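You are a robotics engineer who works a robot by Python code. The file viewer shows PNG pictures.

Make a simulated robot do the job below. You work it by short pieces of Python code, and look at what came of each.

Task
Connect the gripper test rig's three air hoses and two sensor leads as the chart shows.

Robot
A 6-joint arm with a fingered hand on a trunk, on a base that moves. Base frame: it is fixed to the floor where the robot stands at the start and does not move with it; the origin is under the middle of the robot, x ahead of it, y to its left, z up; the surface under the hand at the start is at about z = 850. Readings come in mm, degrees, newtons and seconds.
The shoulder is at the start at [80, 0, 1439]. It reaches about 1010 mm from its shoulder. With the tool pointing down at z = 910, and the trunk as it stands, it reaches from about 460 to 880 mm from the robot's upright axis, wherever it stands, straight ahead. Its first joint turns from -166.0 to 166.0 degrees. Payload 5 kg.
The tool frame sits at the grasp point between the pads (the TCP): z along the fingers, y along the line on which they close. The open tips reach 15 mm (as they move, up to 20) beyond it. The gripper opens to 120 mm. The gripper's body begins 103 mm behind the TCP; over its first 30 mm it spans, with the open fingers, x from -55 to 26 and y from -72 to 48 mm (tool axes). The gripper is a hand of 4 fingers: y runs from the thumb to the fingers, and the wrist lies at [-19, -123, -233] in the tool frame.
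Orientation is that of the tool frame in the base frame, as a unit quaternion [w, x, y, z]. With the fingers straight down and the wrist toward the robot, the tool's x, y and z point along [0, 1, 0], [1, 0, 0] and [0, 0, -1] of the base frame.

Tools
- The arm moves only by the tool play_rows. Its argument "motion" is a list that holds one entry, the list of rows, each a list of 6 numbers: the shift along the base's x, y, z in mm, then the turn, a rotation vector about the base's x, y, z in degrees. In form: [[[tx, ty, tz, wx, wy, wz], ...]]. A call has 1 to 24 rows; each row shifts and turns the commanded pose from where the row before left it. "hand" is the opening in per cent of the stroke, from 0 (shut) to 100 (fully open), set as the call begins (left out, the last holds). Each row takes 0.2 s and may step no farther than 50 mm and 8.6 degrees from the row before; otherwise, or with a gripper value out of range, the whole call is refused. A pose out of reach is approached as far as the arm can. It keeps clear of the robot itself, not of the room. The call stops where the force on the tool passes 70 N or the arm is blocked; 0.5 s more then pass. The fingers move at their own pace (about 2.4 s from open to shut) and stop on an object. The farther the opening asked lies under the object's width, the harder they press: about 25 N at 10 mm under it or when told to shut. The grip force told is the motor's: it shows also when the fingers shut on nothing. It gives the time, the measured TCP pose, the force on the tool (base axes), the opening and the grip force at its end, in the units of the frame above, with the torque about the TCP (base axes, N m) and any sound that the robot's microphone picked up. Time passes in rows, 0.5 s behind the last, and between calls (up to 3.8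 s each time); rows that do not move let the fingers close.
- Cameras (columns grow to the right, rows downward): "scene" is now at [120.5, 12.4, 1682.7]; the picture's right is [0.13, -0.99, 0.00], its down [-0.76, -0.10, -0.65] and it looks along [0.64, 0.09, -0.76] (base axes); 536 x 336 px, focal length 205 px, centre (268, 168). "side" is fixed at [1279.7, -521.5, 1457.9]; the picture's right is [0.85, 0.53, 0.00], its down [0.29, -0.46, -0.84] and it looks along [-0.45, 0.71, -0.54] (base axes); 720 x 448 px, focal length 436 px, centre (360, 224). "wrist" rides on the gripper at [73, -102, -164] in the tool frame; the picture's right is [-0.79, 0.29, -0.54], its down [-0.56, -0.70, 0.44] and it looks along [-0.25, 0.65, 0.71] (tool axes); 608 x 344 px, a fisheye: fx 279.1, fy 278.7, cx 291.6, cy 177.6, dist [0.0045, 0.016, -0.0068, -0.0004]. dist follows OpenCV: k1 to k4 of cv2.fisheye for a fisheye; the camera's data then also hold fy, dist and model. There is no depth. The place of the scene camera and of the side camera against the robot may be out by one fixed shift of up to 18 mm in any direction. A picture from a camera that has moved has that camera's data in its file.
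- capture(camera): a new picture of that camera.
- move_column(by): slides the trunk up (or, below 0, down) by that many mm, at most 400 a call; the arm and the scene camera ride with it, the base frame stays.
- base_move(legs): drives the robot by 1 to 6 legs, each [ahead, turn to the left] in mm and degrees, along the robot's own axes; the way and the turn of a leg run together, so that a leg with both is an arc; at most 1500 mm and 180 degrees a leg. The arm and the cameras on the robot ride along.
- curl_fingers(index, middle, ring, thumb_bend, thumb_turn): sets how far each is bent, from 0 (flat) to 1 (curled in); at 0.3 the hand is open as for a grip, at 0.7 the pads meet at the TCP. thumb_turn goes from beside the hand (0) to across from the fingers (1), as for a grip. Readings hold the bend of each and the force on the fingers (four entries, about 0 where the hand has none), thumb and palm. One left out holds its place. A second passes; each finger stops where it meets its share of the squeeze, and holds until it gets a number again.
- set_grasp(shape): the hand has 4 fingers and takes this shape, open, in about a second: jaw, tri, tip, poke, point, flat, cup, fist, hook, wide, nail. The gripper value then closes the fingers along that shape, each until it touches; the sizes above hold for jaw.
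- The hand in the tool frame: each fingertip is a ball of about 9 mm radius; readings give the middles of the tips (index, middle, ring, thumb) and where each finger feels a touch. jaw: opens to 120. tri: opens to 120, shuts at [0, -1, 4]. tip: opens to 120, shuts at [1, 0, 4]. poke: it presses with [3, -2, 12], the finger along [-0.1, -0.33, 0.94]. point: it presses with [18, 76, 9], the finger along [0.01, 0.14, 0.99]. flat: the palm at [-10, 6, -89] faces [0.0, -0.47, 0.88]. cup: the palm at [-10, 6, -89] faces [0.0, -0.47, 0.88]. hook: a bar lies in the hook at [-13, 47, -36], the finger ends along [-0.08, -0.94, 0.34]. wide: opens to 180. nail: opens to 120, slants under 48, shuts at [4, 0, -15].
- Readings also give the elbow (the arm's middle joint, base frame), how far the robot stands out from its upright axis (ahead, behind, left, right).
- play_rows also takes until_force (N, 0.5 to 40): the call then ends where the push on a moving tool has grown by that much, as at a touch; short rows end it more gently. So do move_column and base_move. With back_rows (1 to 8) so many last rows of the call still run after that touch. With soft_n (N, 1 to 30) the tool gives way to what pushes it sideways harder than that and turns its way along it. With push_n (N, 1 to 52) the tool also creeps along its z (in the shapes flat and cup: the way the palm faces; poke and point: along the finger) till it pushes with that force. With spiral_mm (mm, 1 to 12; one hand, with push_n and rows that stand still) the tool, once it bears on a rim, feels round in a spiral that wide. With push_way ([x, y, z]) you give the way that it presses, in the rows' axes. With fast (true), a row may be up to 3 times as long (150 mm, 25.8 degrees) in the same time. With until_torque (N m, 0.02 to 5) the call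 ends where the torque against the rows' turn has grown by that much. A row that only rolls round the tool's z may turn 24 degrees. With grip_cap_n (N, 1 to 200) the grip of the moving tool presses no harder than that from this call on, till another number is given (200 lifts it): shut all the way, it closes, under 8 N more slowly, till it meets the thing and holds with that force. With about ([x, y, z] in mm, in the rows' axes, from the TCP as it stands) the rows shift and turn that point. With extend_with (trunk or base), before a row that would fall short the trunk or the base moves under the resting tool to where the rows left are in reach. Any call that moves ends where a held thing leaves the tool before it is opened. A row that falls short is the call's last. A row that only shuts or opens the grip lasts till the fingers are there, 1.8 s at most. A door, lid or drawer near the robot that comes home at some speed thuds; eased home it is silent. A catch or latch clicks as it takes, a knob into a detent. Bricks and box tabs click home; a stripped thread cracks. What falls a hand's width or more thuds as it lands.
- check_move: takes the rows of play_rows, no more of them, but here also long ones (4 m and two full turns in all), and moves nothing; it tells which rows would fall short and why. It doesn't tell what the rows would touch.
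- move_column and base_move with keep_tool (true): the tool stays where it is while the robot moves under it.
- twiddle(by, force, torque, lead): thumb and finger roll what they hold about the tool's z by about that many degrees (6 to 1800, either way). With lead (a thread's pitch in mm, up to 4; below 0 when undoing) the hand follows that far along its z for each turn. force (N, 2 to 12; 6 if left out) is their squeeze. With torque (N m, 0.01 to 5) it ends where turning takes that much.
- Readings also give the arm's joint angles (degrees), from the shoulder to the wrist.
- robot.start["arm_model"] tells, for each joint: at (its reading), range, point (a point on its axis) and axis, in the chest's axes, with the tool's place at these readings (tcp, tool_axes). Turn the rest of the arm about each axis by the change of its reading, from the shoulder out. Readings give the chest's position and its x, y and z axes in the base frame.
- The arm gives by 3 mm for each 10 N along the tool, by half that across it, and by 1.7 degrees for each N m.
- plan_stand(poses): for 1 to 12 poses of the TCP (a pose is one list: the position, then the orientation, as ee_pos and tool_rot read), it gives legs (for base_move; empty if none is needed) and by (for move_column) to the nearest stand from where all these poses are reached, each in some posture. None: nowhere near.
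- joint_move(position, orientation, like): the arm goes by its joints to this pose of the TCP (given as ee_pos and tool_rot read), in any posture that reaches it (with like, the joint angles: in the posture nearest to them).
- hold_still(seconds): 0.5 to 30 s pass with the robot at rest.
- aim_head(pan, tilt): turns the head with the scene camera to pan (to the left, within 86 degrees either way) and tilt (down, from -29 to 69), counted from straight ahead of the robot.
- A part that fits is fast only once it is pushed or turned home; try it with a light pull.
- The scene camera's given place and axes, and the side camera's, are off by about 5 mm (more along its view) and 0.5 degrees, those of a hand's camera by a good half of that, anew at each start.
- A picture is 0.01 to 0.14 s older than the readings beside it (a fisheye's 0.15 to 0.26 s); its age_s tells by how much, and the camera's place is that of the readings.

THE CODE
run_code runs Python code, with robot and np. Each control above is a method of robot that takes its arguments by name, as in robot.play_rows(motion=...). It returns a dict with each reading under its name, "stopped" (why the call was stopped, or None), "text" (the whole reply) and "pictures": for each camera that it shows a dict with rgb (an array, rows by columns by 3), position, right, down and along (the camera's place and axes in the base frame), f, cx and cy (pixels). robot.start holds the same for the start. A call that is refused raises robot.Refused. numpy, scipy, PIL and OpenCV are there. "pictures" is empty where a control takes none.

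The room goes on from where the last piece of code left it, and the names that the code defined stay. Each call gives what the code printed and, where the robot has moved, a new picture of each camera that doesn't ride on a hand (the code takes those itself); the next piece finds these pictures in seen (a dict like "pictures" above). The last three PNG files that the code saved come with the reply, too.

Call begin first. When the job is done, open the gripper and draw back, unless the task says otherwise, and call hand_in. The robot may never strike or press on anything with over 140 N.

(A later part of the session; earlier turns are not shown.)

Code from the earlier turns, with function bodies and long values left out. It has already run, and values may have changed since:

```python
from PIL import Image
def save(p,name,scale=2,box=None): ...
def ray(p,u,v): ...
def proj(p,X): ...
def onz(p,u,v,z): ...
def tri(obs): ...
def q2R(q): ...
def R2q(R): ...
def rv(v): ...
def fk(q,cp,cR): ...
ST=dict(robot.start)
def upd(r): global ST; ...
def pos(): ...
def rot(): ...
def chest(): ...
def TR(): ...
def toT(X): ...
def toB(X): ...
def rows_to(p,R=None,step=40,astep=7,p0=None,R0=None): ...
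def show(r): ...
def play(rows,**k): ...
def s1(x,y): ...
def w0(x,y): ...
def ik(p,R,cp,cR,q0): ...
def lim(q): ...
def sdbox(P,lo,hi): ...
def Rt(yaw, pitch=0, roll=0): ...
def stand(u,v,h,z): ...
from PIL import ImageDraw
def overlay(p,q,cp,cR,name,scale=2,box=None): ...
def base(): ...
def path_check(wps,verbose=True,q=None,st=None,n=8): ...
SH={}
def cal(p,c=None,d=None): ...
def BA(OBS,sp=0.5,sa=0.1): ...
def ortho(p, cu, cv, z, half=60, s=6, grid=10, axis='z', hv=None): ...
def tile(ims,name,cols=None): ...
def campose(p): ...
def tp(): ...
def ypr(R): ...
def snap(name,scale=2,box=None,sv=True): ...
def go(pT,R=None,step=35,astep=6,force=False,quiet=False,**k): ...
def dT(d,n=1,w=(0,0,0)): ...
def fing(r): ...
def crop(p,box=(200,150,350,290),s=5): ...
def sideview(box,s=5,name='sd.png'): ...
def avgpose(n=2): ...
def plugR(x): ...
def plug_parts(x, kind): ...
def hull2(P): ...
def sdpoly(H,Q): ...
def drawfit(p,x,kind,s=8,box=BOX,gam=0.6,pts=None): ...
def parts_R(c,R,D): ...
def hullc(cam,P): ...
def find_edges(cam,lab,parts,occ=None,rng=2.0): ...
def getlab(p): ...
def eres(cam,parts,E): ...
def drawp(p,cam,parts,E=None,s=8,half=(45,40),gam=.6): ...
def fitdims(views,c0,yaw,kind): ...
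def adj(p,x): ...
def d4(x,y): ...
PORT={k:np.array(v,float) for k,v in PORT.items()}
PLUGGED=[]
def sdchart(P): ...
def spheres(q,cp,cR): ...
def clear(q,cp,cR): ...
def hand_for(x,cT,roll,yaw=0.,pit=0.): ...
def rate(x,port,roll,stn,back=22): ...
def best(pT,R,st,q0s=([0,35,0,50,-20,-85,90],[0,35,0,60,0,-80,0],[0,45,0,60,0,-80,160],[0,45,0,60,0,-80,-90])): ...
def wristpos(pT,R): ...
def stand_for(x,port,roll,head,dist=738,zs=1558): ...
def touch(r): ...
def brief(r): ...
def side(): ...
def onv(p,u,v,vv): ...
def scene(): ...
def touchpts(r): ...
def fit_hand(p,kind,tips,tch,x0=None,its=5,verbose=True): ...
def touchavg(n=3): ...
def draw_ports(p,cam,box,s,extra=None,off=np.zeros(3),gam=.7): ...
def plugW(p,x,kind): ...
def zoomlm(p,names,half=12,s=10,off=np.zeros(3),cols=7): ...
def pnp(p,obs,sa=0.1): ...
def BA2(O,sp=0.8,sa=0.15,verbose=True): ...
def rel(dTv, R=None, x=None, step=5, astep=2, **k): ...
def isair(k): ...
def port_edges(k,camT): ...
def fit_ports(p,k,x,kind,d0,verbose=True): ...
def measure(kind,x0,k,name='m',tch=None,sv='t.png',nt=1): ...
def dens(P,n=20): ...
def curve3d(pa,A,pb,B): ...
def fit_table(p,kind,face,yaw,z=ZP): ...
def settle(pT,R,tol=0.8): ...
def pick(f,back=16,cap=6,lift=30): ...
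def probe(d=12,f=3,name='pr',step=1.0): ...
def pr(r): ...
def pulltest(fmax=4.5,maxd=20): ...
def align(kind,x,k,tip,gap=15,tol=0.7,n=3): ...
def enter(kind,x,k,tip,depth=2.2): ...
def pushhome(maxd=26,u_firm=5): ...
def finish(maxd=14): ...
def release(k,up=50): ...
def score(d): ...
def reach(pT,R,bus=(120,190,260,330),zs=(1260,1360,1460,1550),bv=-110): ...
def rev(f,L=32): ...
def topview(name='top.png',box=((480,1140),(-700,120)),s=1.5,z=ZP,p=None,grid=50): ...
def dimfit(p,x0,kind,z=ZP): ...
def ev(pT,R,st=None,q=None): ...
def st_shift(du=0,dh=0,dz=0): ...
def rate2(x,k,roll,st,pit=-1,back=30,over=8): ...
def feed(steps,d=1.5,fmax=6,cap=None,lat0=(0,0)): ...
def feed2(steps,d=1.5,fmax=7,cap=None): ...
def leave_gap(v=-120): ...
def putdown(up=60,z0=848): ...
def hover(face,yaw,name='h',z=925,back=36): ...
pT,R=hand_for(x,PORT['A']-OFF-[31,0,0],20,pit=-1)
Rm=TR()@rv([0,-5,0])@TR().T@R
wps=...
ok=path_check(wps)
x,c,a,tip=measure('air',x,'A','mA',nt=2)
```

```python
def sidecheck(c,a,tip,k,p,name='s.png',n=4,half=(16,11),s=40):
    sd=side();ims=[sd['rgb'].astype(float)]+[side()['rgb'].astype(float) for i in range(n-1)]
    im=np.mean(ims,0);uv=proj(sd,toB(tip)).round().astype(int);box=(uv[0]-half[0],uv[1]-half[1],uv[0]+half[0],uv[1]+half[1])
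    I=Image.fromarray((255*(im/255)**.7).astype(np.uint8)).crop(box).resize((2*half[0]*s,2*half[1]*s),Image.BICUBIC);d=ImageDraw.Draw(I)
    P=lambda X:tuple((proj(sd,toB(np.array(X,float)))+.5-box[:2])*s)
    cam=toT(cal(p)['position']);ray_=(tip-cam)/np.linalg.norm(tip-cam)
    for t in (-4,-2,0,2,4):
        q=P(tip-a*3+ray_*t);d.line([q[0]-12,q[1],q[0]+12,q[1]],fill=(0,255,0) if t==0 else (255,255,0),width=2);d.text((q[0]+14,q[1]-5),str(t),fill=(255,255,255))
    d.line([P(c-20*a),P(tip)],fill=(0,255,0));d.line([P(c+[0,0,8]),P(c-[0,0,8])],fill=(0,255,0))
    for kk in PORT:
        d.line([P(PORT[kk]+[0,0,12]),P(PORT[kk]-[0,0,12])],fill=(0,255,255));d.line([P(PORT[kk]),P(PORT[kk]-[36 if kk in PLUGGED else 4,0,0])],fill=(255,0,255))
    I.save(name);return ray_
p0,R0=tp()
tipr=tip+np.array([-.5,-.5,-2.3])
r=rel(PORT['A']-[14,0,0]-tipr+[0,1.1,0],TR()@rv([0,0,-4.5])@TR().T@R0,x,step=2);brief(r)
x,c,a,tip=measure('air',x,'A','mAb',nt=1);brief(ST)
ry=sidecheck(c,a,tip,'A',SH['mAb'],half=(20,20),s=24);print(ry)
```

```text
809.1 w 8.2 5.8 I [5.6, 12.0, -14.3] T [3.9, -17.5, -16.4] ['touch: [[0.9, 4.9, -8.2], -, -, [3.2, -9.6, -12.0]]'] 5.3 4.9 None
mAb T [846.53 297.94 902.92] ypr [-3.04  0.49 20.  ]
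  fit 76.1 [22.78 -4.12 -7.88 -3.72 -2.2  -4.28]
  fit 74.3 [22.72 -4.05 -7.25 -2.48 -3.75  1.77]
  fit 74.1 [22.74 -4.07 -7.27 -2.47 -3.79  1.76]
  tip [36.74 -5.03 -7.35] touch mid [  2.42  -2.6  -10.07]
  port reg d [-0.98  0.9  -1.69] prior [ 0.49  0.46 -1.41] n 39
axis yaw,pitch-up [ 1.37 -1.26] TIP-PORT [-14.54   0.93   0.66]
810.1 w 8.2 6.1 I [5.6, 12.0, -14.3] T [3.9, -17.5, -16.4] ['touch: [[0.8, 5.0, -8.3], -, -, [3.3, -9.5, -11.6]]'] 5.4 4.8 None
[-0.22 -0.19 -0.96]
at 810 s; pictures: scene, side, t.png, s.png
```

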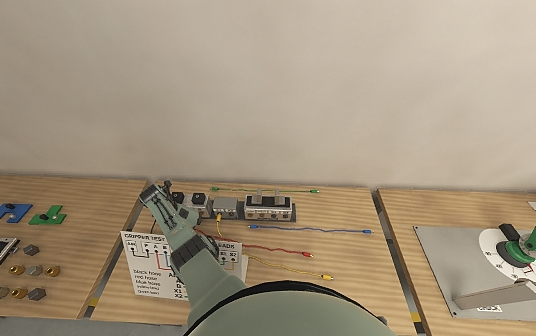

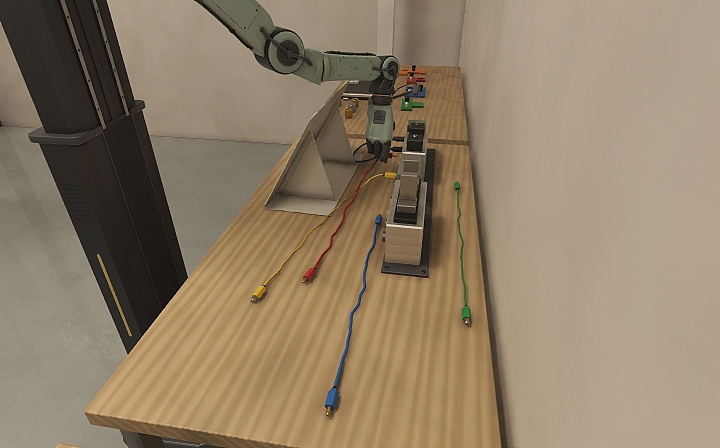

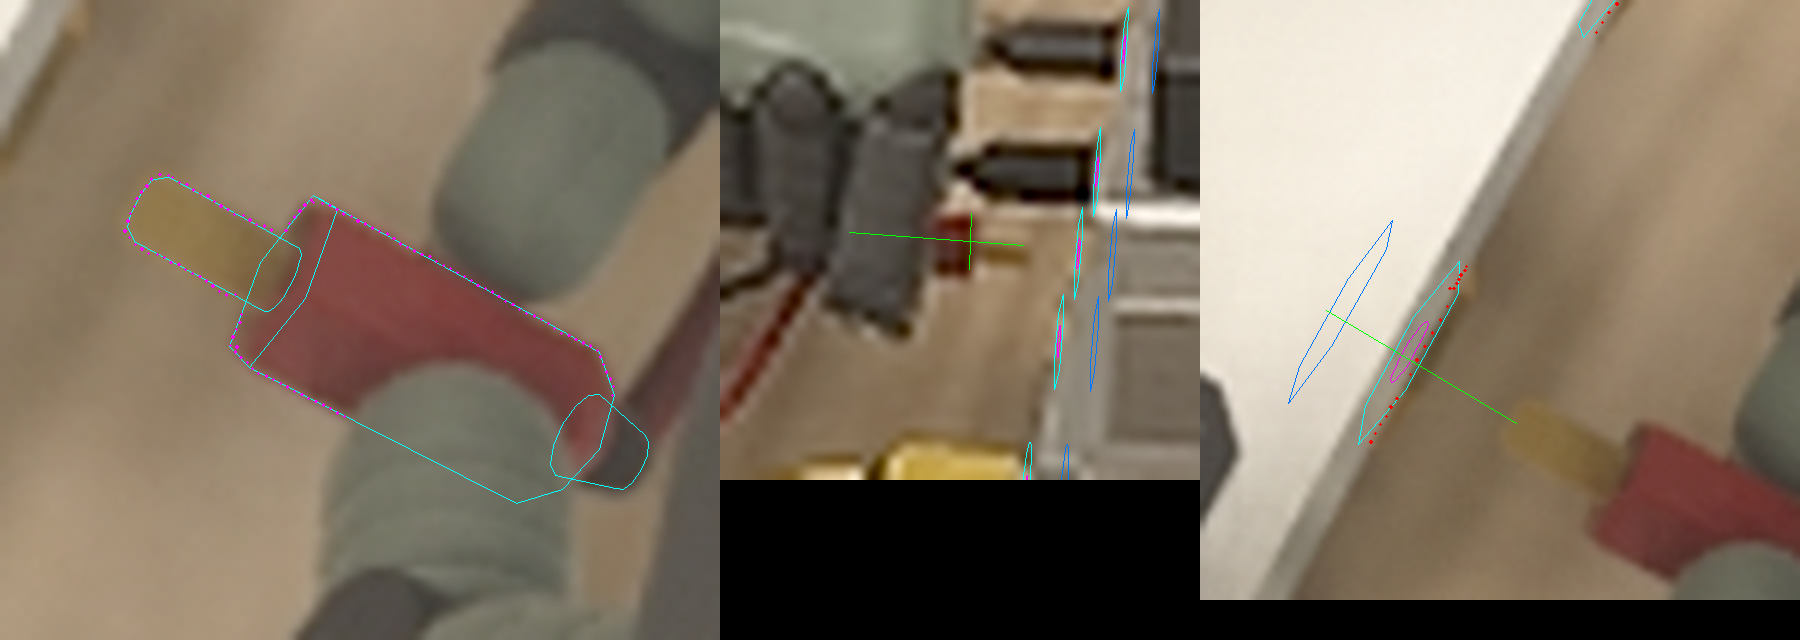

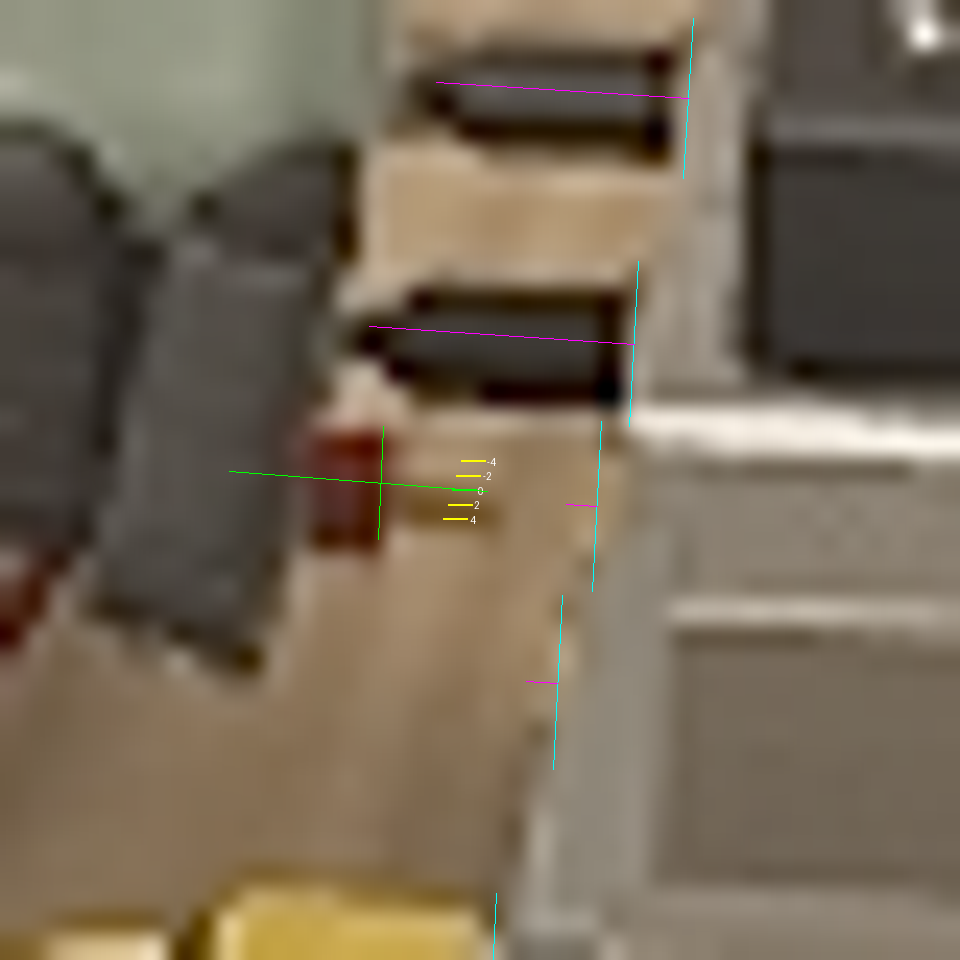

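```python
x,c,a,tip=enter('air',x,'A',tip+[0.6,-0.2,-1.0]);brief(ST)
r=play([[0]*6]*2,grip_cap_n=8);feed2(3,fmax=4.2)
x,c,a,tip=measure('air',x,'A','mAc',nt=1,sv='t3.png');brief(ST)
```

```text
u 863.1 F [-1.25 -0.15  0.08] w 8.2 6.2 ff [5.8, 0.0, 0.1, 0.0, 4.9, 0.0] ['touch: [[1.5, 4.6, -8.8], -, -, [1.8, -9.9, -10.8]]']
enA T [862.89 296.06 903.48] ypr [-3.11  0.43 19.96]
  fit 68.2 [21.95 -3.77 -7.57 -2.97 -2.33 -4.46]
  fit 67.6 [21.94 -3.77 -7.56 -2.99 -2.33 -4.44]
  fit 67.4 [21.94 -3.84 -7.68 -3.16 -2.02 -4.42]
  tip [35.92 -4.5  -7.  ] touch mid [ 2.18 -2.62 -9.75]
  few port edges
  port reg d [ 0.42  0.86 -1.24] prior [ 0.42  0.86 -1.24] n 0
axis yaw,pitch-up [ 0.62 -1.58] TIP-PORT [ 2.36 -1.38  1.19]
pinch - port [-30.07  -1.73   2.09]
813.7 w 8.5 5.6 I [5.1, 12.2, -15.1] T [2.9, -17.5, -16.3] ['touch: [[2.6, 5.4, -9.4], -, -, [1.5, -9.6, -10.4]]'] 5.8 5.4 None
u 863.8 F [-3.02 -0.13 -0.14] w 8.6 8.3 ff [7.1, 0.0, 0.0, 0.0, 7.3, 0.0] ['touch: [[0.9, 5.1, -9.2], -, -, [3.1, -9.4, -9.8]]']
u 865.5 F [-3.98  0.59  0.05] w 8.5 7.8 ff [7.0, 0.0, 0.1, 0.1, 7.8, 0.1] ['touch: [[2.3, 5.7, -9.6], -, -, [5.5, -9.9, -10.3]]']
u 865.3 F [-5.23  0.22  0.34] w 8.5 7.7 ff [7.2, 0.0, 0.1, 0.1, 7.7, 0.0] ['touch: [[2.6, 4.0, -9.1], -, -, [2.8, -9.7, -9.7]]']
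mAc T [865.31 297.06 903.38] ypr [-2.98  0.45 19.99]
  fit 65.4 [20.75 -4.11 -8.42 -5.07 -1.09 -2.58]
  fit 65.4 [20.75 -4.08 -8.37 -5.   -1.22 -2.49]
  fit 65.3 [20.74 -4.07 -8.36 -5.   -1.2  -2.55]
  tip [34.7  -5.35 -8.15] touch mid [ 2.3  -2.38 -9.57]
  few port edges
  port reg d [ 0.3   0.88 -1.24] prior [ 0.3   0.88 -1.24] n 0
axis yaw,pitch-up [2.31 0.29] TIP-PORT [3.47 0.18 2.47]
818.5 w 8.5 8.0 I [5.1, 12.2, -15.1] T [1.5, -16.6, -15.9] ['touch: [[2.0, 5.2, -9.0], -, -, [2.8, -10.0, -9.5]]'] 7.1 7.8 None
at 819 s; pictures: scene, side, t2.png, t.png, t3.png
```

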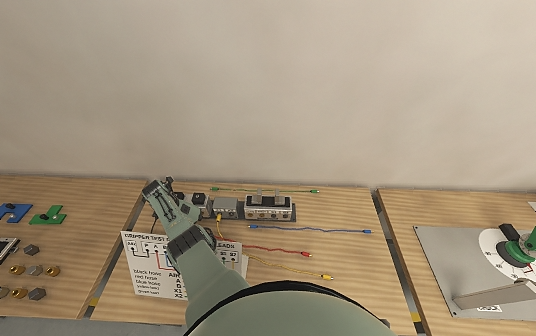

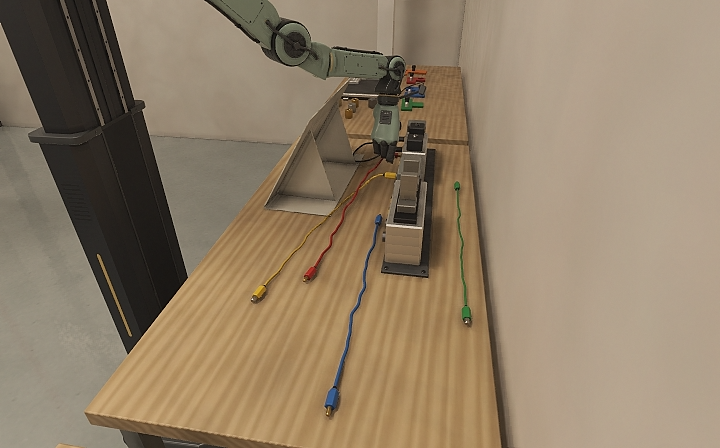

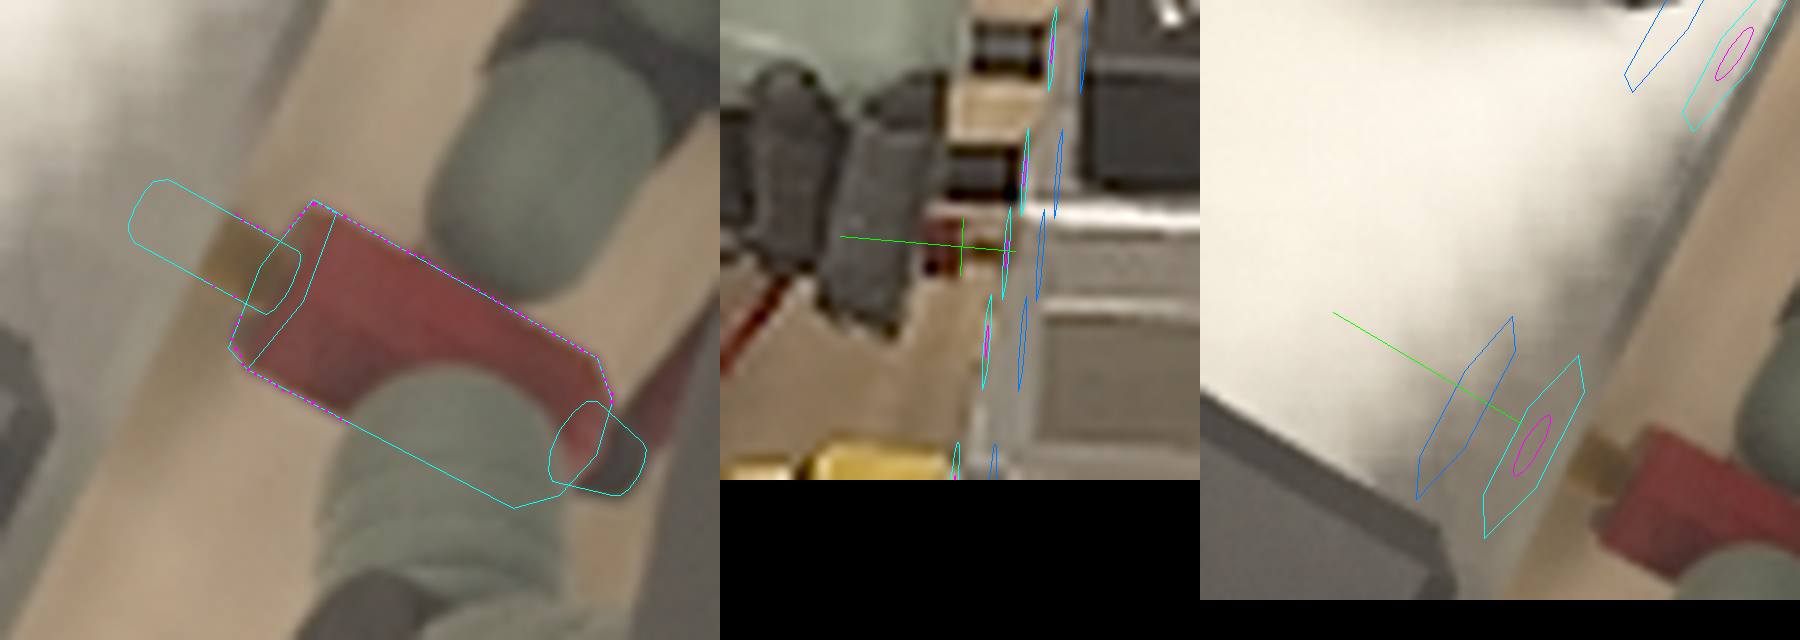

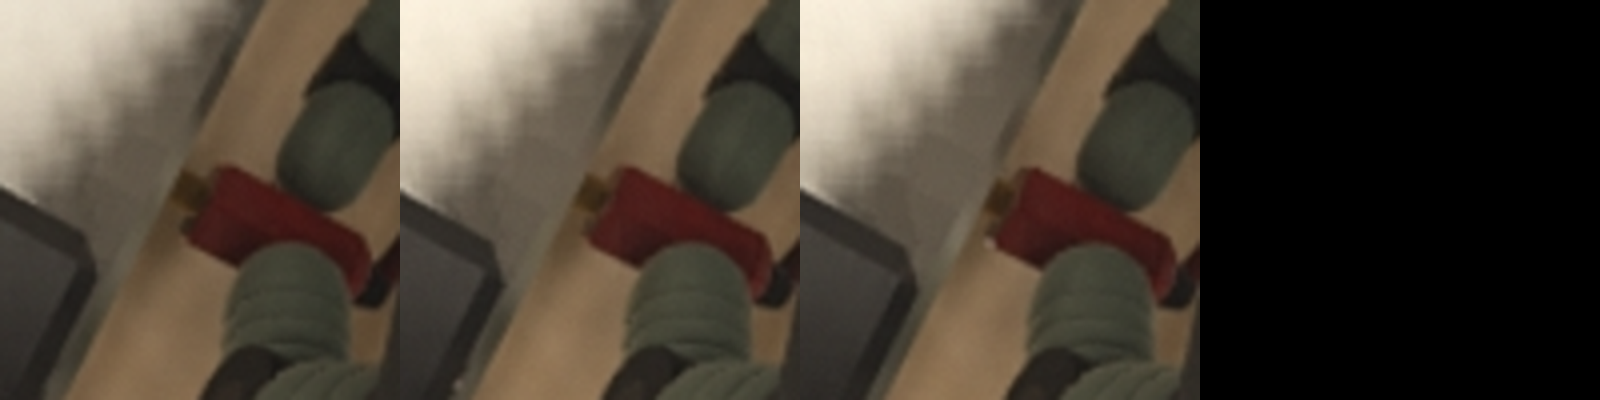

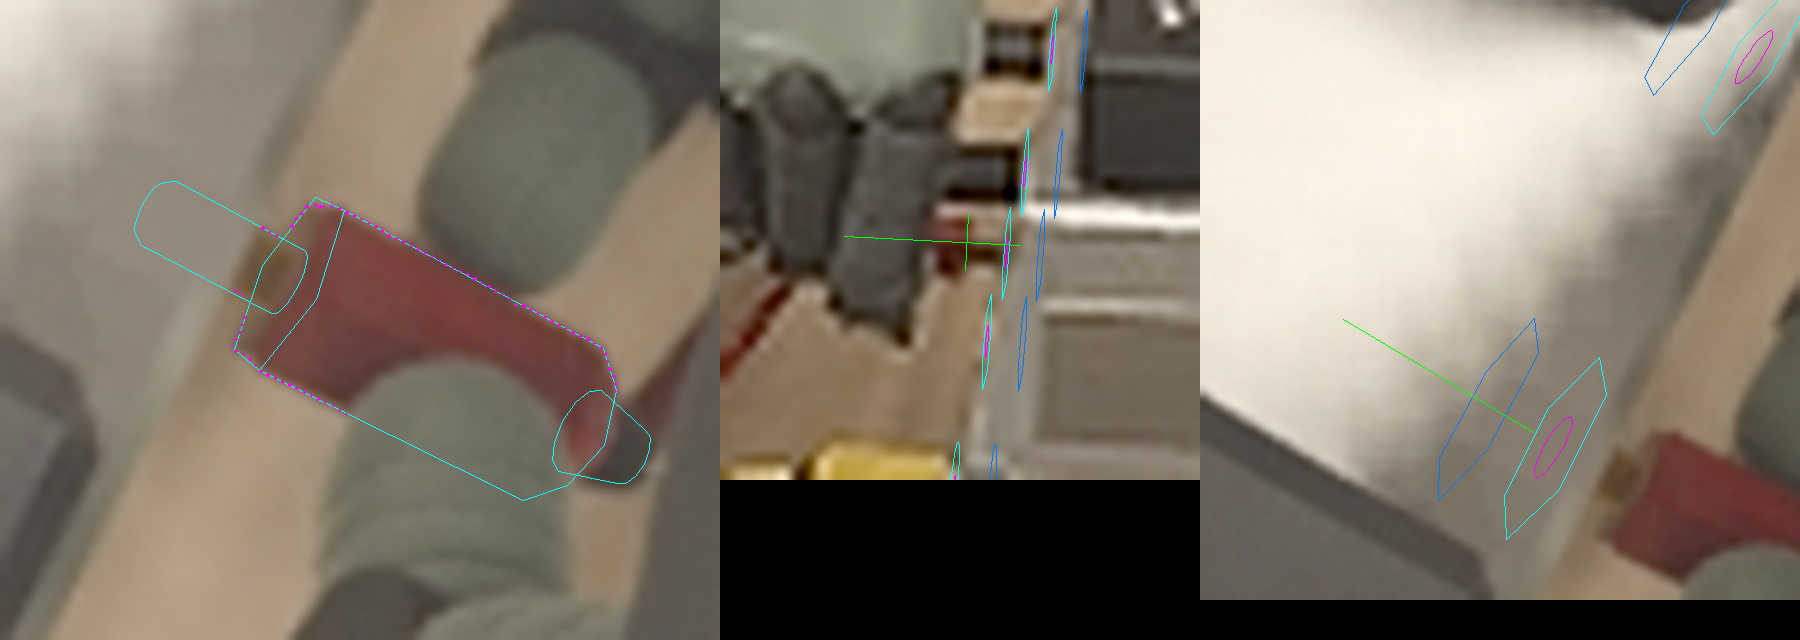

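```python
def wiggle(a=1.5):
    out=[]
    for d in ([0,0,-a],[0,a,0],[0,0,a],[0,0,a],[0,-a,0],[0,-a,0],[0,0,-a],[0,a,0]):
        r=play(dT(d,1)+[[0]*6]*3);print(d,end=' ');out.append(pr(r))
    return np.array(out)
w=wiggle()
x,c,a,tip=measure('air',x,'A','mAd',nt=1,sv='t3.png');brief(ST)
```

```text
[0, 0, -1.5] u 866.5 F [-2.96  0.08  0.85] w 8.6 7.1 ff [7.7, 0.0, 0.0, 0.0, 8.7, 0.0] ['touch: [[1.7, 5.0, -9.6], -, -, [2.3, -9.4, -9.8]]']
[0, 1.5, 0] u 867.4 F [-3.12 -0.45  1.16] w 7.7 8.5 ff [7.4, 0.0, 0.0, 0.1, 7.8, 0.0] ['touch: [[3.0, 4.8, -8.7], -, -, [1.0, -9.7, -9.8]]']
[0, 0, 1.5] u 866.6 F [-1.45  0.32  0.31] w 7.7 8.3 ff [6.7, 0.1, 0.1, 0.1, 6.8, 0.0] ['touch: [[3.5, 5.4, -7.8], -, -, [0.7, -9.8, -9.3]]']
[0, 0, 1.5] u 866.8 F [-1.12  0.49 -0.4 ] w 7.2 7.9 ff [6.1, 0.1, 0.0, 0.0, 6.5, 0.0] ['touch: [[2.4, 6.2, -9.0], -, -, [2.7, -9.8, -8.4]]']
[0, -1.5, 0] u 867.0 F [-2.25  0.92 -1.1 ] w 7.1 8.2 ff [5.8, 0.0, 0.0, 0.1, 6.9, 0.1] ['touch: [[2.0, 5.0, -9.1], -, -, [4.4, -9.9, -9.2]]']
[0, -1.5, 0] u 867.5 F [-1.65  2.66 -1.45] w 7.0 7.7 ff [5.4, 0.0, 0.0, 0.0, 8.0, 0.0] ['touch: [[1.8, 4.4, -8.3], -, -, [6.6, -11.3, -9.6]]']
[0, 0, -1.5] u 867.4 F [-1.63  2.76  0.61] w 7.1 8.4 ff [5.5, 0.1, 0.0, 0.0, 8.2, 0.0] ['touch: [[1.6, 4.7, -8.1], -, -, [7.3, -11.0, -8.5]]']
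[0, 1.5, 0] u 867.2 F [-3.26  0.49  0.84] w 6.9 8.1 ff [6.4, 0.1, 0.0, 0.0, 7.5, 0.1] ['touch: [[1.8, 4.9, -7.9], -, -, [4.2, -10.7, -9.5]]']
mAd T [866.9  296.76 902.44] ypr [-3.01  0.37 20.06]
  fit 58.7 [21.59 -3.92 -7.72 -3.68 -2.01 -3.84]
  fit 58.7 [21.59 -3.93 -7.74 -3.71 -1.94 -3.81]
  fit 58.6 [21.58 -3.93 -7.74 -3.72 -1.93 -3.78]
  tip [35.55 -4.82 -7.23] touch mid [ 3.25 -2.5  -8.85]
  few port edges
  port reg d [ 0.46  0.47 -0.37] prior [ 0.46  0.47 -0.37] n 0
axis yaw,pitch-up [ 1.26 -0.98] TIP-PORT [ 6.05 -0.79  1.39]
826.7 w 6.9 8.4 I [5.1, 11.9, -13.6] T [4.3, -16.9, -16.3] ['touch: [[2.9, 5.6, -8.3], -, -, [4.2, -10.1, -9.4]]'] 6.4 7.4 None
at 827 s; pictures: scene, side, t3.png
```

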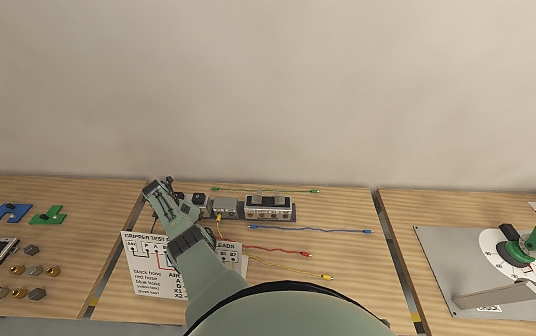

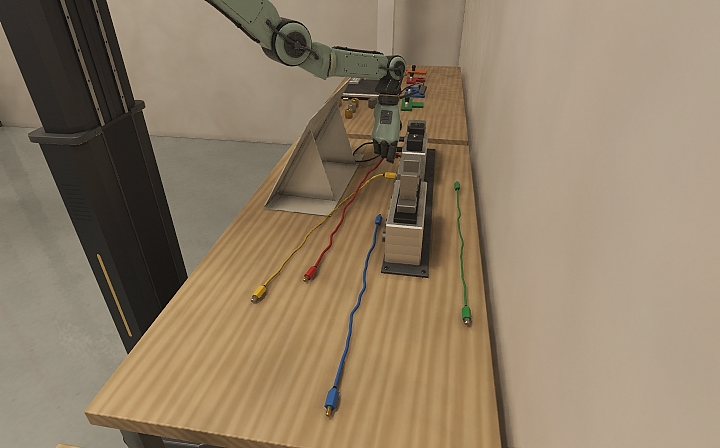

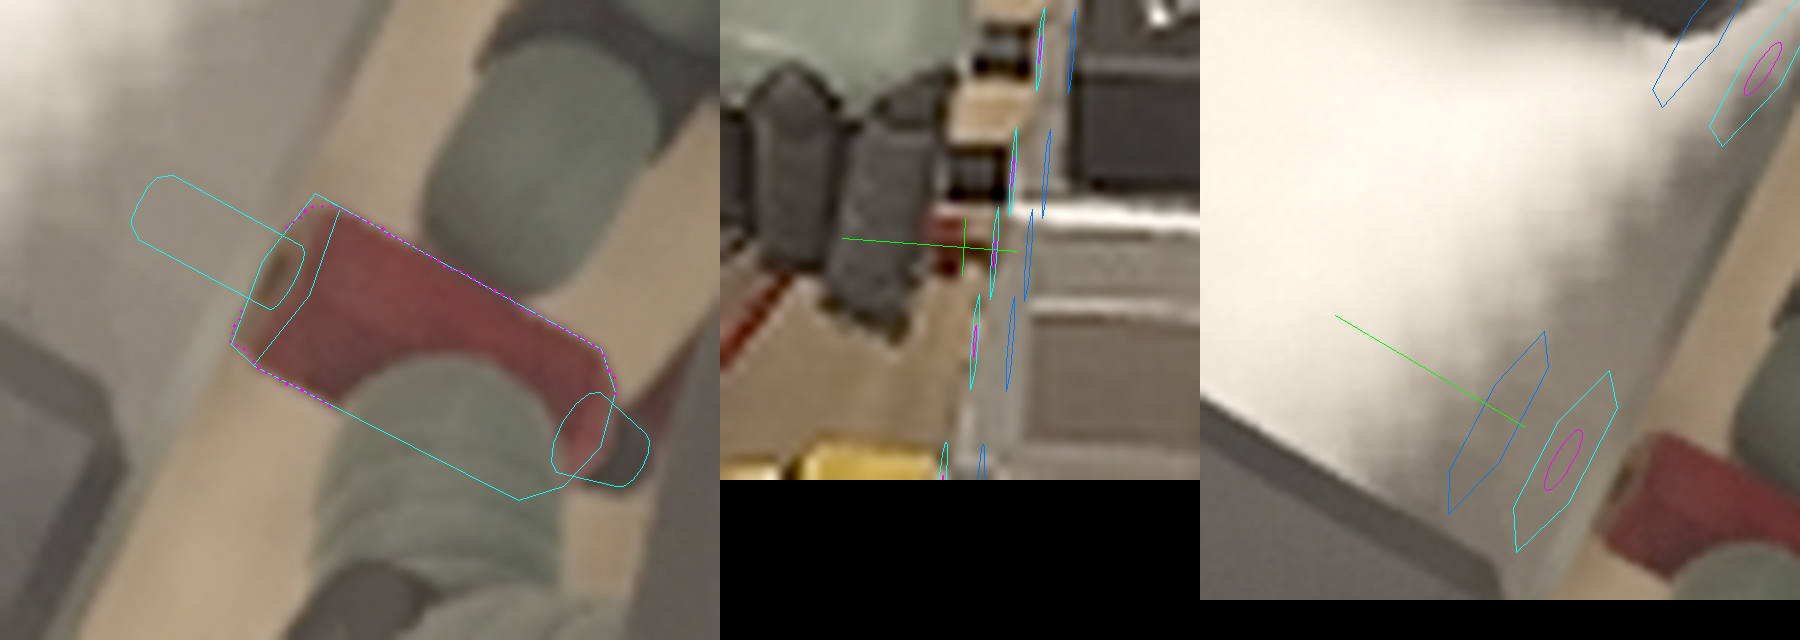

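```python
r=play(dT([0,0.6,0.5],1)+[[0]*6]*3,grip_cap_n=17);pr(r)
r=feed2(12,fmax=16)
```

```text
u 867.2 F [-1.43  1.35  0.26] w 7.3 17.1 ff [14.5, 0.1, 0.0, 0.1, 16.2, 0.0] ['touch: [[-0.2, 5.1, -7.8], -, -, [2.9, -10.1, -8.4]]']
u 867.4 F [-2.58 -0.04  0.6 ] w 7.3 16.5 ff [14.9, 0.0, 0.1, 0.0, 15.9, 0.1] ['touch: [[0.9, 5.3, -8.1], -, -, [2.0, -10.1, -7.6]]']
u 867.5 F [-5.56  0.26 -0.26] w 7.4 17.2 ff [16.2, 0.0, 0.0, 0.1, 16.2, 0.0] ['touch: [[0.5, 5.5, -9.3], -, -, [3.3, -9.7, -9.1]]']
u 867.9 F [-8.74  0.14 -1.17] w 7.0 17.0 ff [16.8, 0.1, 0.0, 0.0, 16.3, 0.0] ['touch: [[1.2, 5.0, -8.7], -, -, [3.2, -9.6, -9.5]]']
u 870.1 F [-9.89 -0.84  0.2 ] w 7.0 17.1 ff [17.3, 0.0, 0.0, 0.0, 17.0, 0.1] ['touch: [[1.9, 4.6, -8.9], -, -, [1.1, -9.7, -8.6]]']
u 869.6 F [-10.79   1.63   0.26] w 6.9 16.8 ff [16.2, 0.0, 0.0, 0.1, 17.6, 0.0] ['touch: [[1.2, 4.4, -8.8], -, -, [1.0, -10.1, -8.4]]']
u 872.4 F [-13.11   0.06   0.83] w 6.8 16.9 ff [17.4, 0.0, 0.0, 0.0, 18.0, 0.0] ['touch: [[2.0, 6.7, -8.6], -, -, [0.1, -9.3, -9.2]]']
u 873.1 F [-13.64  -0.19  -0.41] w 6.4 17.2 ff [16.9, 0.1, 0.0, 0.0, 16.9, 0.0] ['touch: [[2.7, 6.9, -9.0], -, -, [-0.6, -9.0, -9.3]]']
u 873.1 F [-13.62  -0.27   0.02] w 6.7 17.4 ff [17.0, 0.0, 0.1, 0.1, 16.9, 0.0] ['touch: [[2.1, 6.1, -8.7], -, -, [1.4, -8.5, -9.2]]']
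u 874.6 F [-14.32  -0.55   0.6 ] w 6.8 17.3 ff [17.2, 0.0, 0.0, 0.0, 16.9, 0.0] ['touch: [[1.3, 6.2, -9.1], -, -, [1.2, -9.1, -9.5]]']
u 876.2 F [-13.16   1.31  -1.67] w 6.7 17.8 ff [16.7, 0.0, 0.1, 0.0, 16.6, 0.1] ['touch: [[2.6, 6.0, -8.2], -, -, [0.8, -8.5, -9.0]]']
u 879.0 F [-12.48   0.07  -0.59] w 6.8 17.1 ff [17.0, 0.0, 0.0, 0.0, 16.7, 0.1] ['touch: [[2.1, 5.9, -8.9], -, -, [1.0, -8.7, -10.1]]', 'heard: snap']
at 840 s; pictures: scene, side, t.png
```

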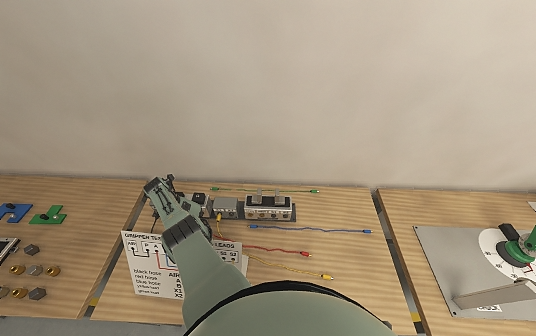

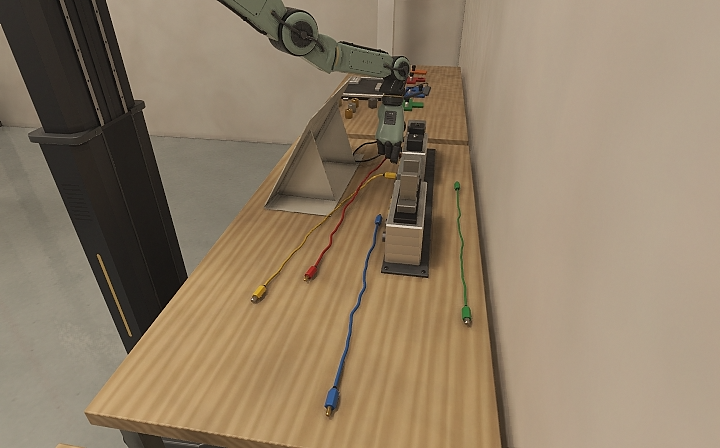

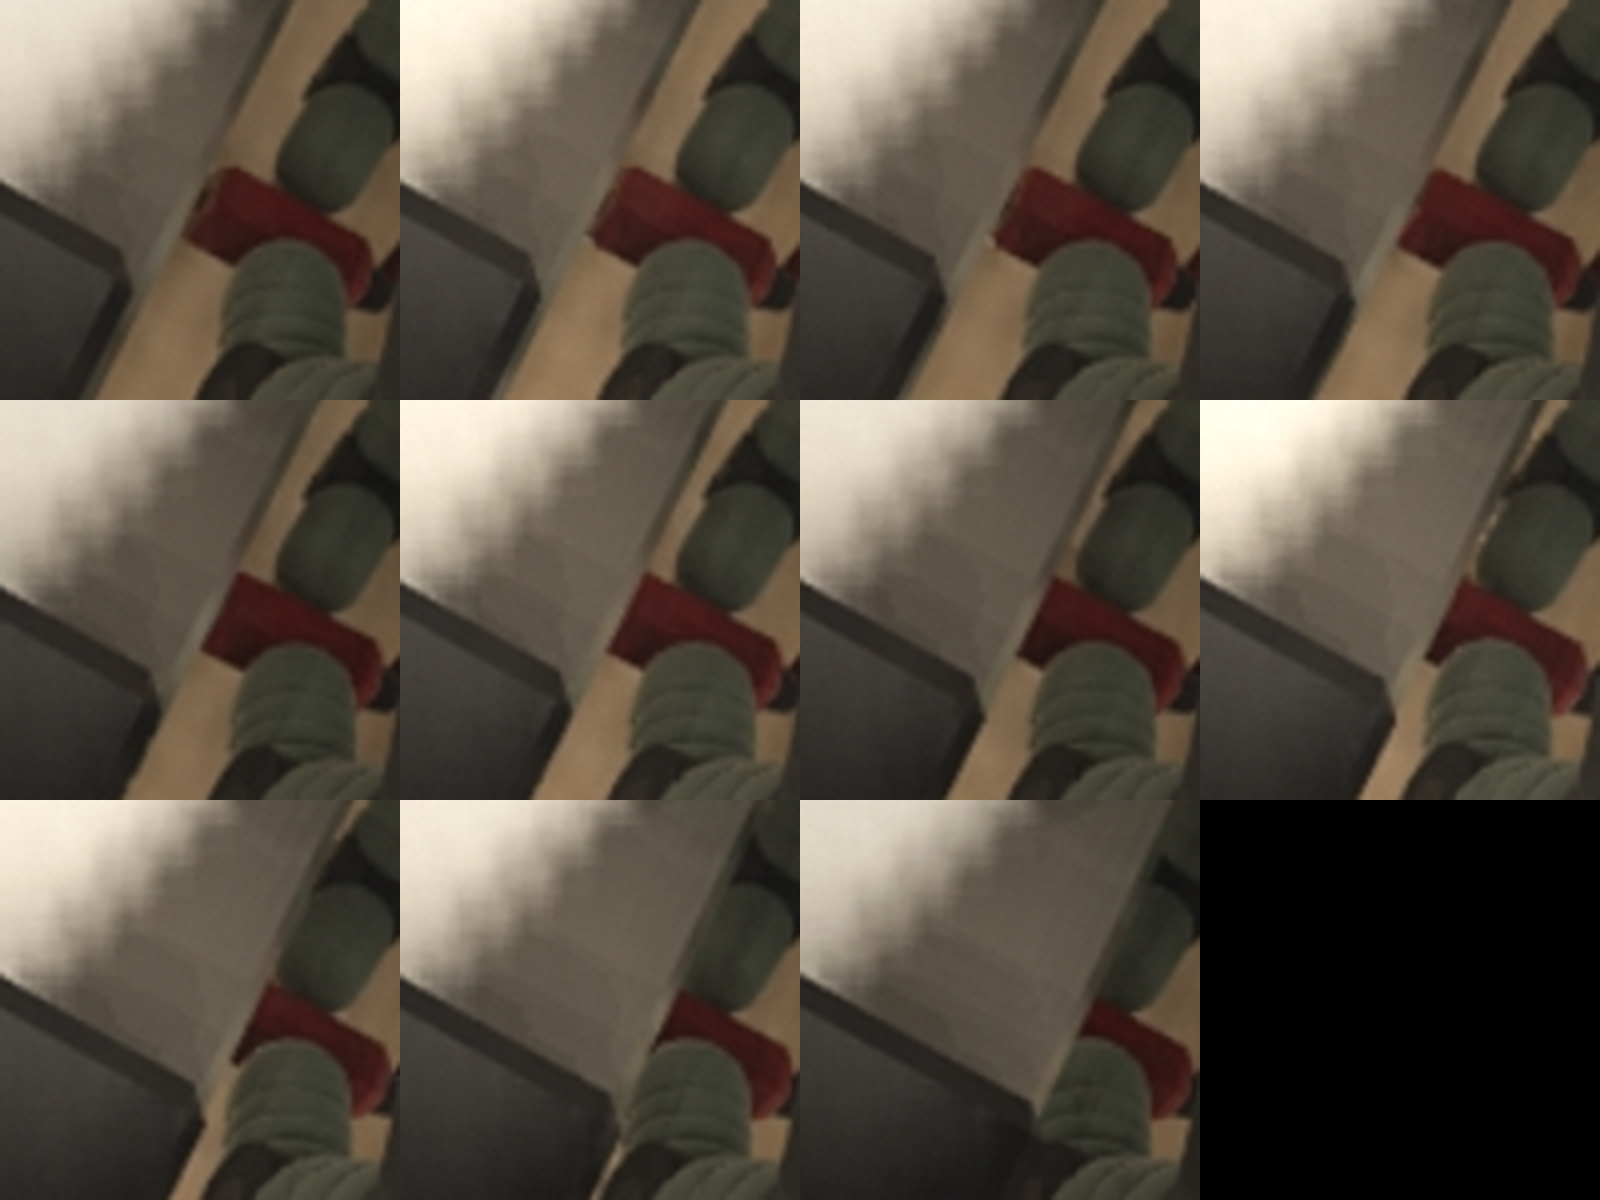

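```python
def seat_and_release(k):
    r=play(dT([1.2,0,0],1)+[[0]*6]*3);pr(r)
    ok=pulltest();print('holds',ok)
    if ok:
        r=play([[0]*6]*4,hand=20,grip_cap_n=200);pr(r)
        r=play(dT([-8,0,10],3)+dT([-16,0,45],6));pr(r);PLUGGED.append(k)
    return ok
if seat_and_release('A'):
    p=snap('r11')
    wps=[([847,170,966],Rm),([847,40,970],Rm),([840,-90,975],Rt(10,-3,20)),([800,-230,1000],Rt(20,0,10))]
    for w in wps: go(*w,step=22,quiet=True)
    sideview((300,120,460,240),8);topview(s=1.2)
```

```text
u 879.6 F [-14.57  -0.21  -0.55] w 6.8 17.2 ff [17.5, 0.0, 0.0, 0.0, 17.1, 0.0] ['touch: [[2.0, 6.5, -8.0], -, -, [0.6, -8.5, -9.1]]']
u 879.6 F [-9.52  0.69 -1.62] w 6.8 17.3 ff [17.7, 0.0, 0.0, 0.0, 17.3, 0.0] ['touch: [[1.2, 5.7, -7.7], -, -, [0.3, -8.8, -9.8]]']
u 879.4 F [-6.91  0.76 -1.52] w 6.8 17.2 ff [18.0, 0.0, 0.1, 0.1, 17.0, 0.0] ['touch: [[1.6, 5.9, -7.5], -, -, [1.1, -8.3, -9.8]]']
u 879.1 F [-3.79  0.46 -2.88] w 6.8 17.1 ff [17.8, 0.0, 0.1, 0.0, 16.6, 0.0] ['touch: [[0.8, 5.7, -7.6], -, -, [0.7, -8.8, -8.7]]']
u 878.4 F [ 0.3   0.04 -4.24] w 6.8 17.1 ff [17.4, 0.1, 0.0, 0.0, 15.5, 0.0] ['touch: [[0.6, 6.4, -8.0], -, -, [2.0, -8.7, -8.8]]']
u 877.0 F [ 2.88 -0.79 -2.79] w 7.0 17.0 ff [17.5, 0.1, 0.0, 0.0, 15.1, 0.0] ['touch: [[1.3, 6.1, -7.9], -, -, [1.9, -9.6, -7.6]]']
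u 876.0 F [ 4.68  0.46 -2.99] w 7.0 16.9 ff [16.8, 0.0, 0.1, 0.0, 15.5, 0.1] ['touch: [[1.7, 4.1, -8.6], -, -, [4.4, -9.3, -8.5]]']
u 876.3 F [ 0.26 -1.05 -2.67] w 6.7 17.1 ff [17.6, 0.0, 0.1, 0.0, 15.0, 0.0] ['touch: [[0.4, 5.7, -7.8], -, -, [3.4, -10.2, -9.2]]']
holds True
u 878.0 F [ 0.23 -0.19 -0.51] w 24.6 0.0 ff [0.0, 0.0, 0.1, 0.0, 0.0, 0.1] []
u 851.2 F [ 0.32 -0.78  0.2 ] w 24.6 0.0 ff [0.1, 0.0, 0.1, 0.0, 0.0, 0.0] []
r11 T [851.65 299.32 958.17] ypr [-3.17  0.6  19.99]
at 857 s; pictures: scene, side, r11.png, sd.png, top.png
```

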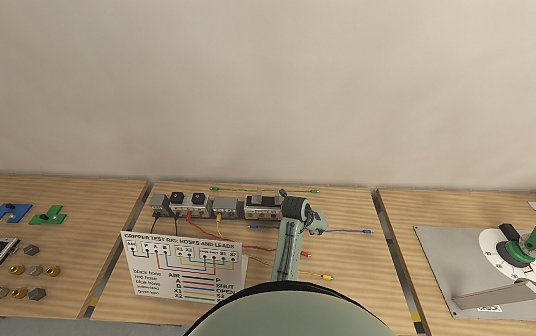

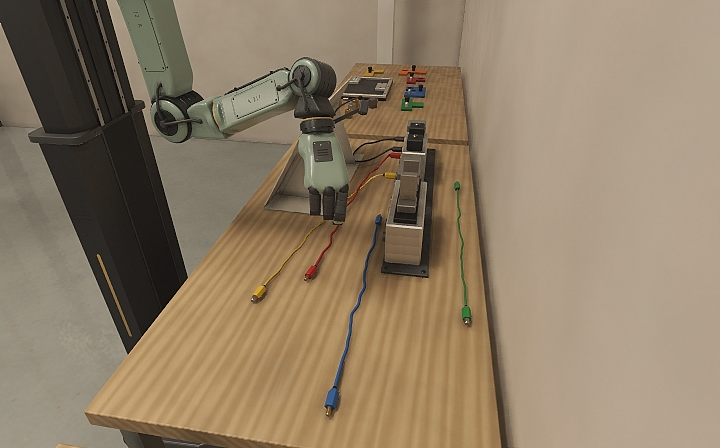

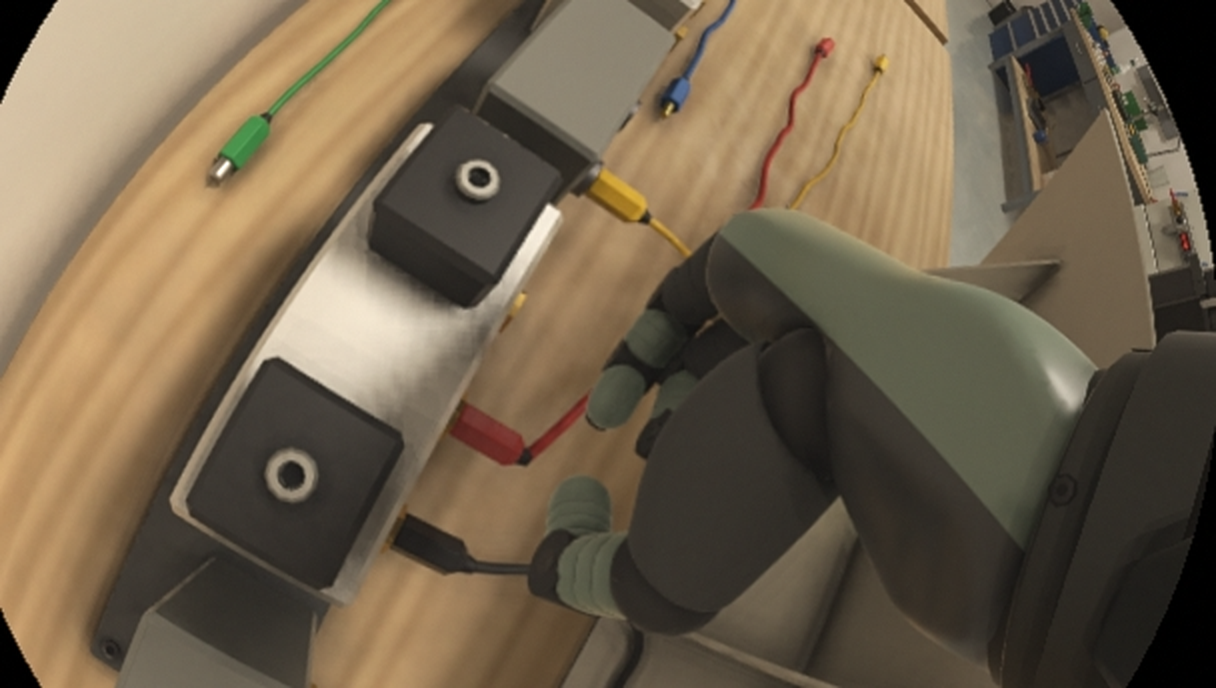

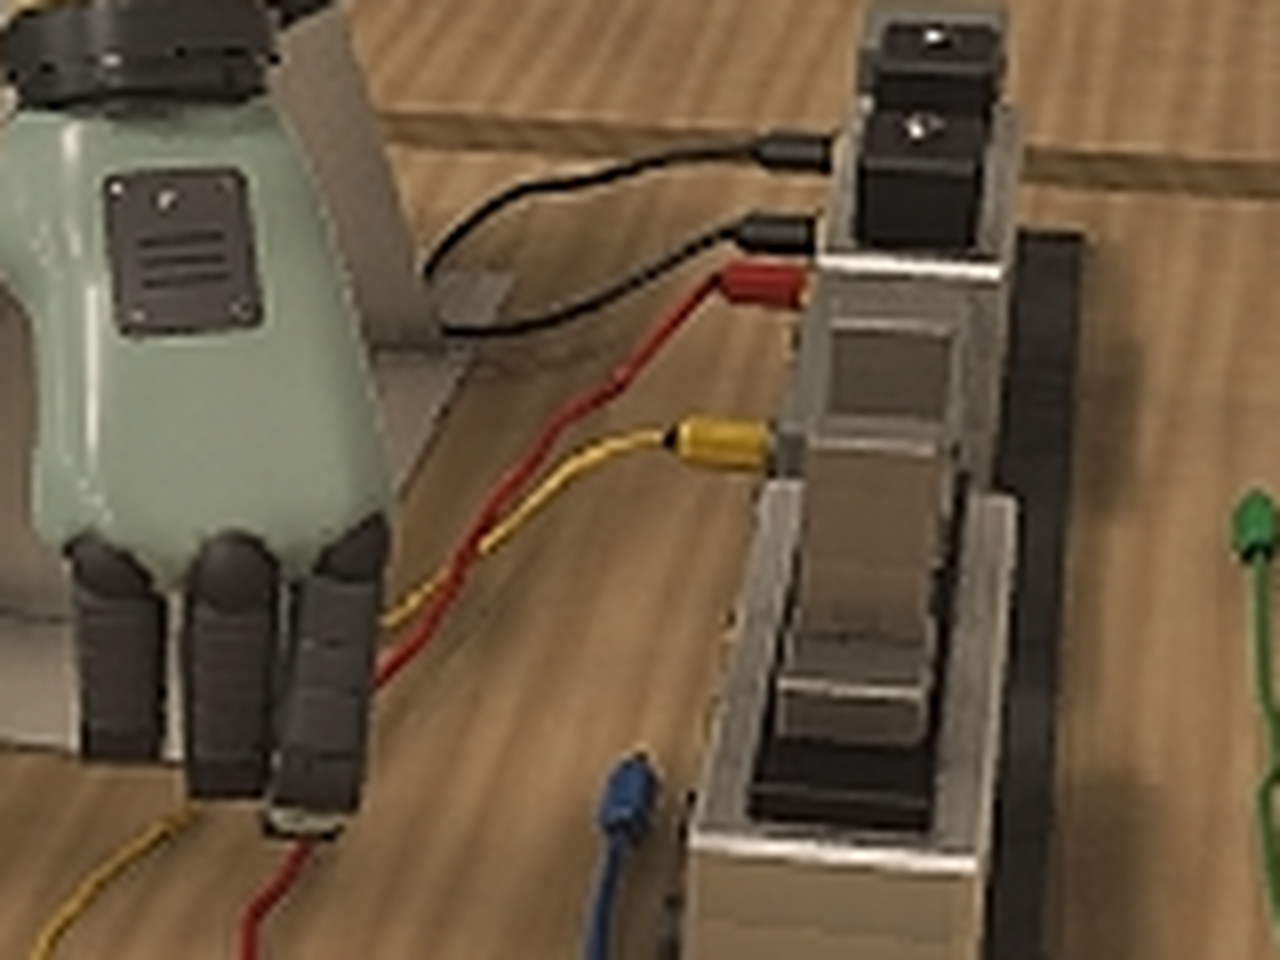

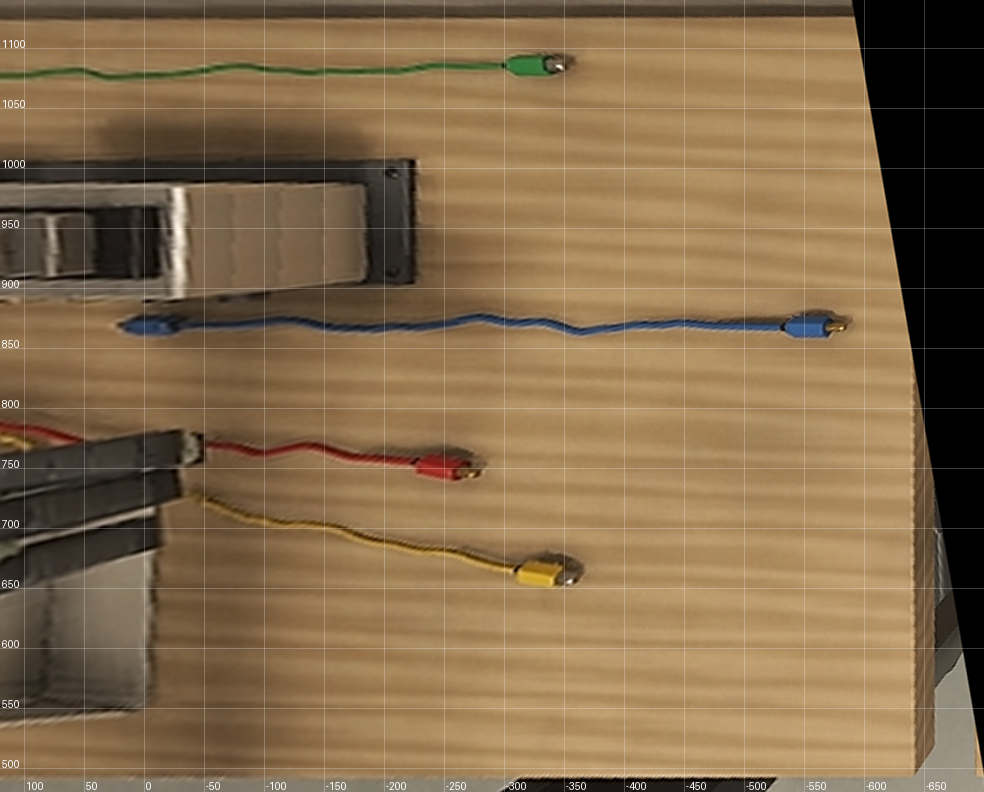

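```python
Q0S=([20,50,0,30,-20,-100,160],[20,40,0,50,-20,-100,150],[0,35,0,50,-20,-85,90])
def ev2(pT,R,st):
    q=best(pT,R,st,Q0S)
    if q is None: return None
    c=clear(q,*st);return dict(lim=round(float(lim(q))),el=int(q[3]),q6=int(q[5]),q7=int(q[6]),cl=min((v[0],k) for k,v in c.items() if k!='table'))
def pickstands(t,yaw,dus=range(-260,41,20),dzs=(0,-40,-80),dhs=(0,),n=6):
    res=[]
    for dh in dhs:
      for du in dus:
        for dz in dzs:
            st=st_shift(du,0,dz);a=ev2([*t,843],Rt(yaw),st);b=ev2([*t,895],Rt(yaw),st)
            if a and b and a['q7']>0: res.append((min(a['lim'],b['lim'],a['el']-8),du,dz,a,b))
    res.sort(key=lambda r:-r[0])
    for r in res[:n]: print(r)
print(base(),toT(chest()[0]))
for yaw in (-97,-88): print(yaw);pickstands((750,-232),yaw,n=4)
```

```text
[ 329.95 -102.36    1.9 ] [ 330.14 -105.03 1555.2 ]
-97
-88
at 857 s; pictures: none, as the robot has not moved
```

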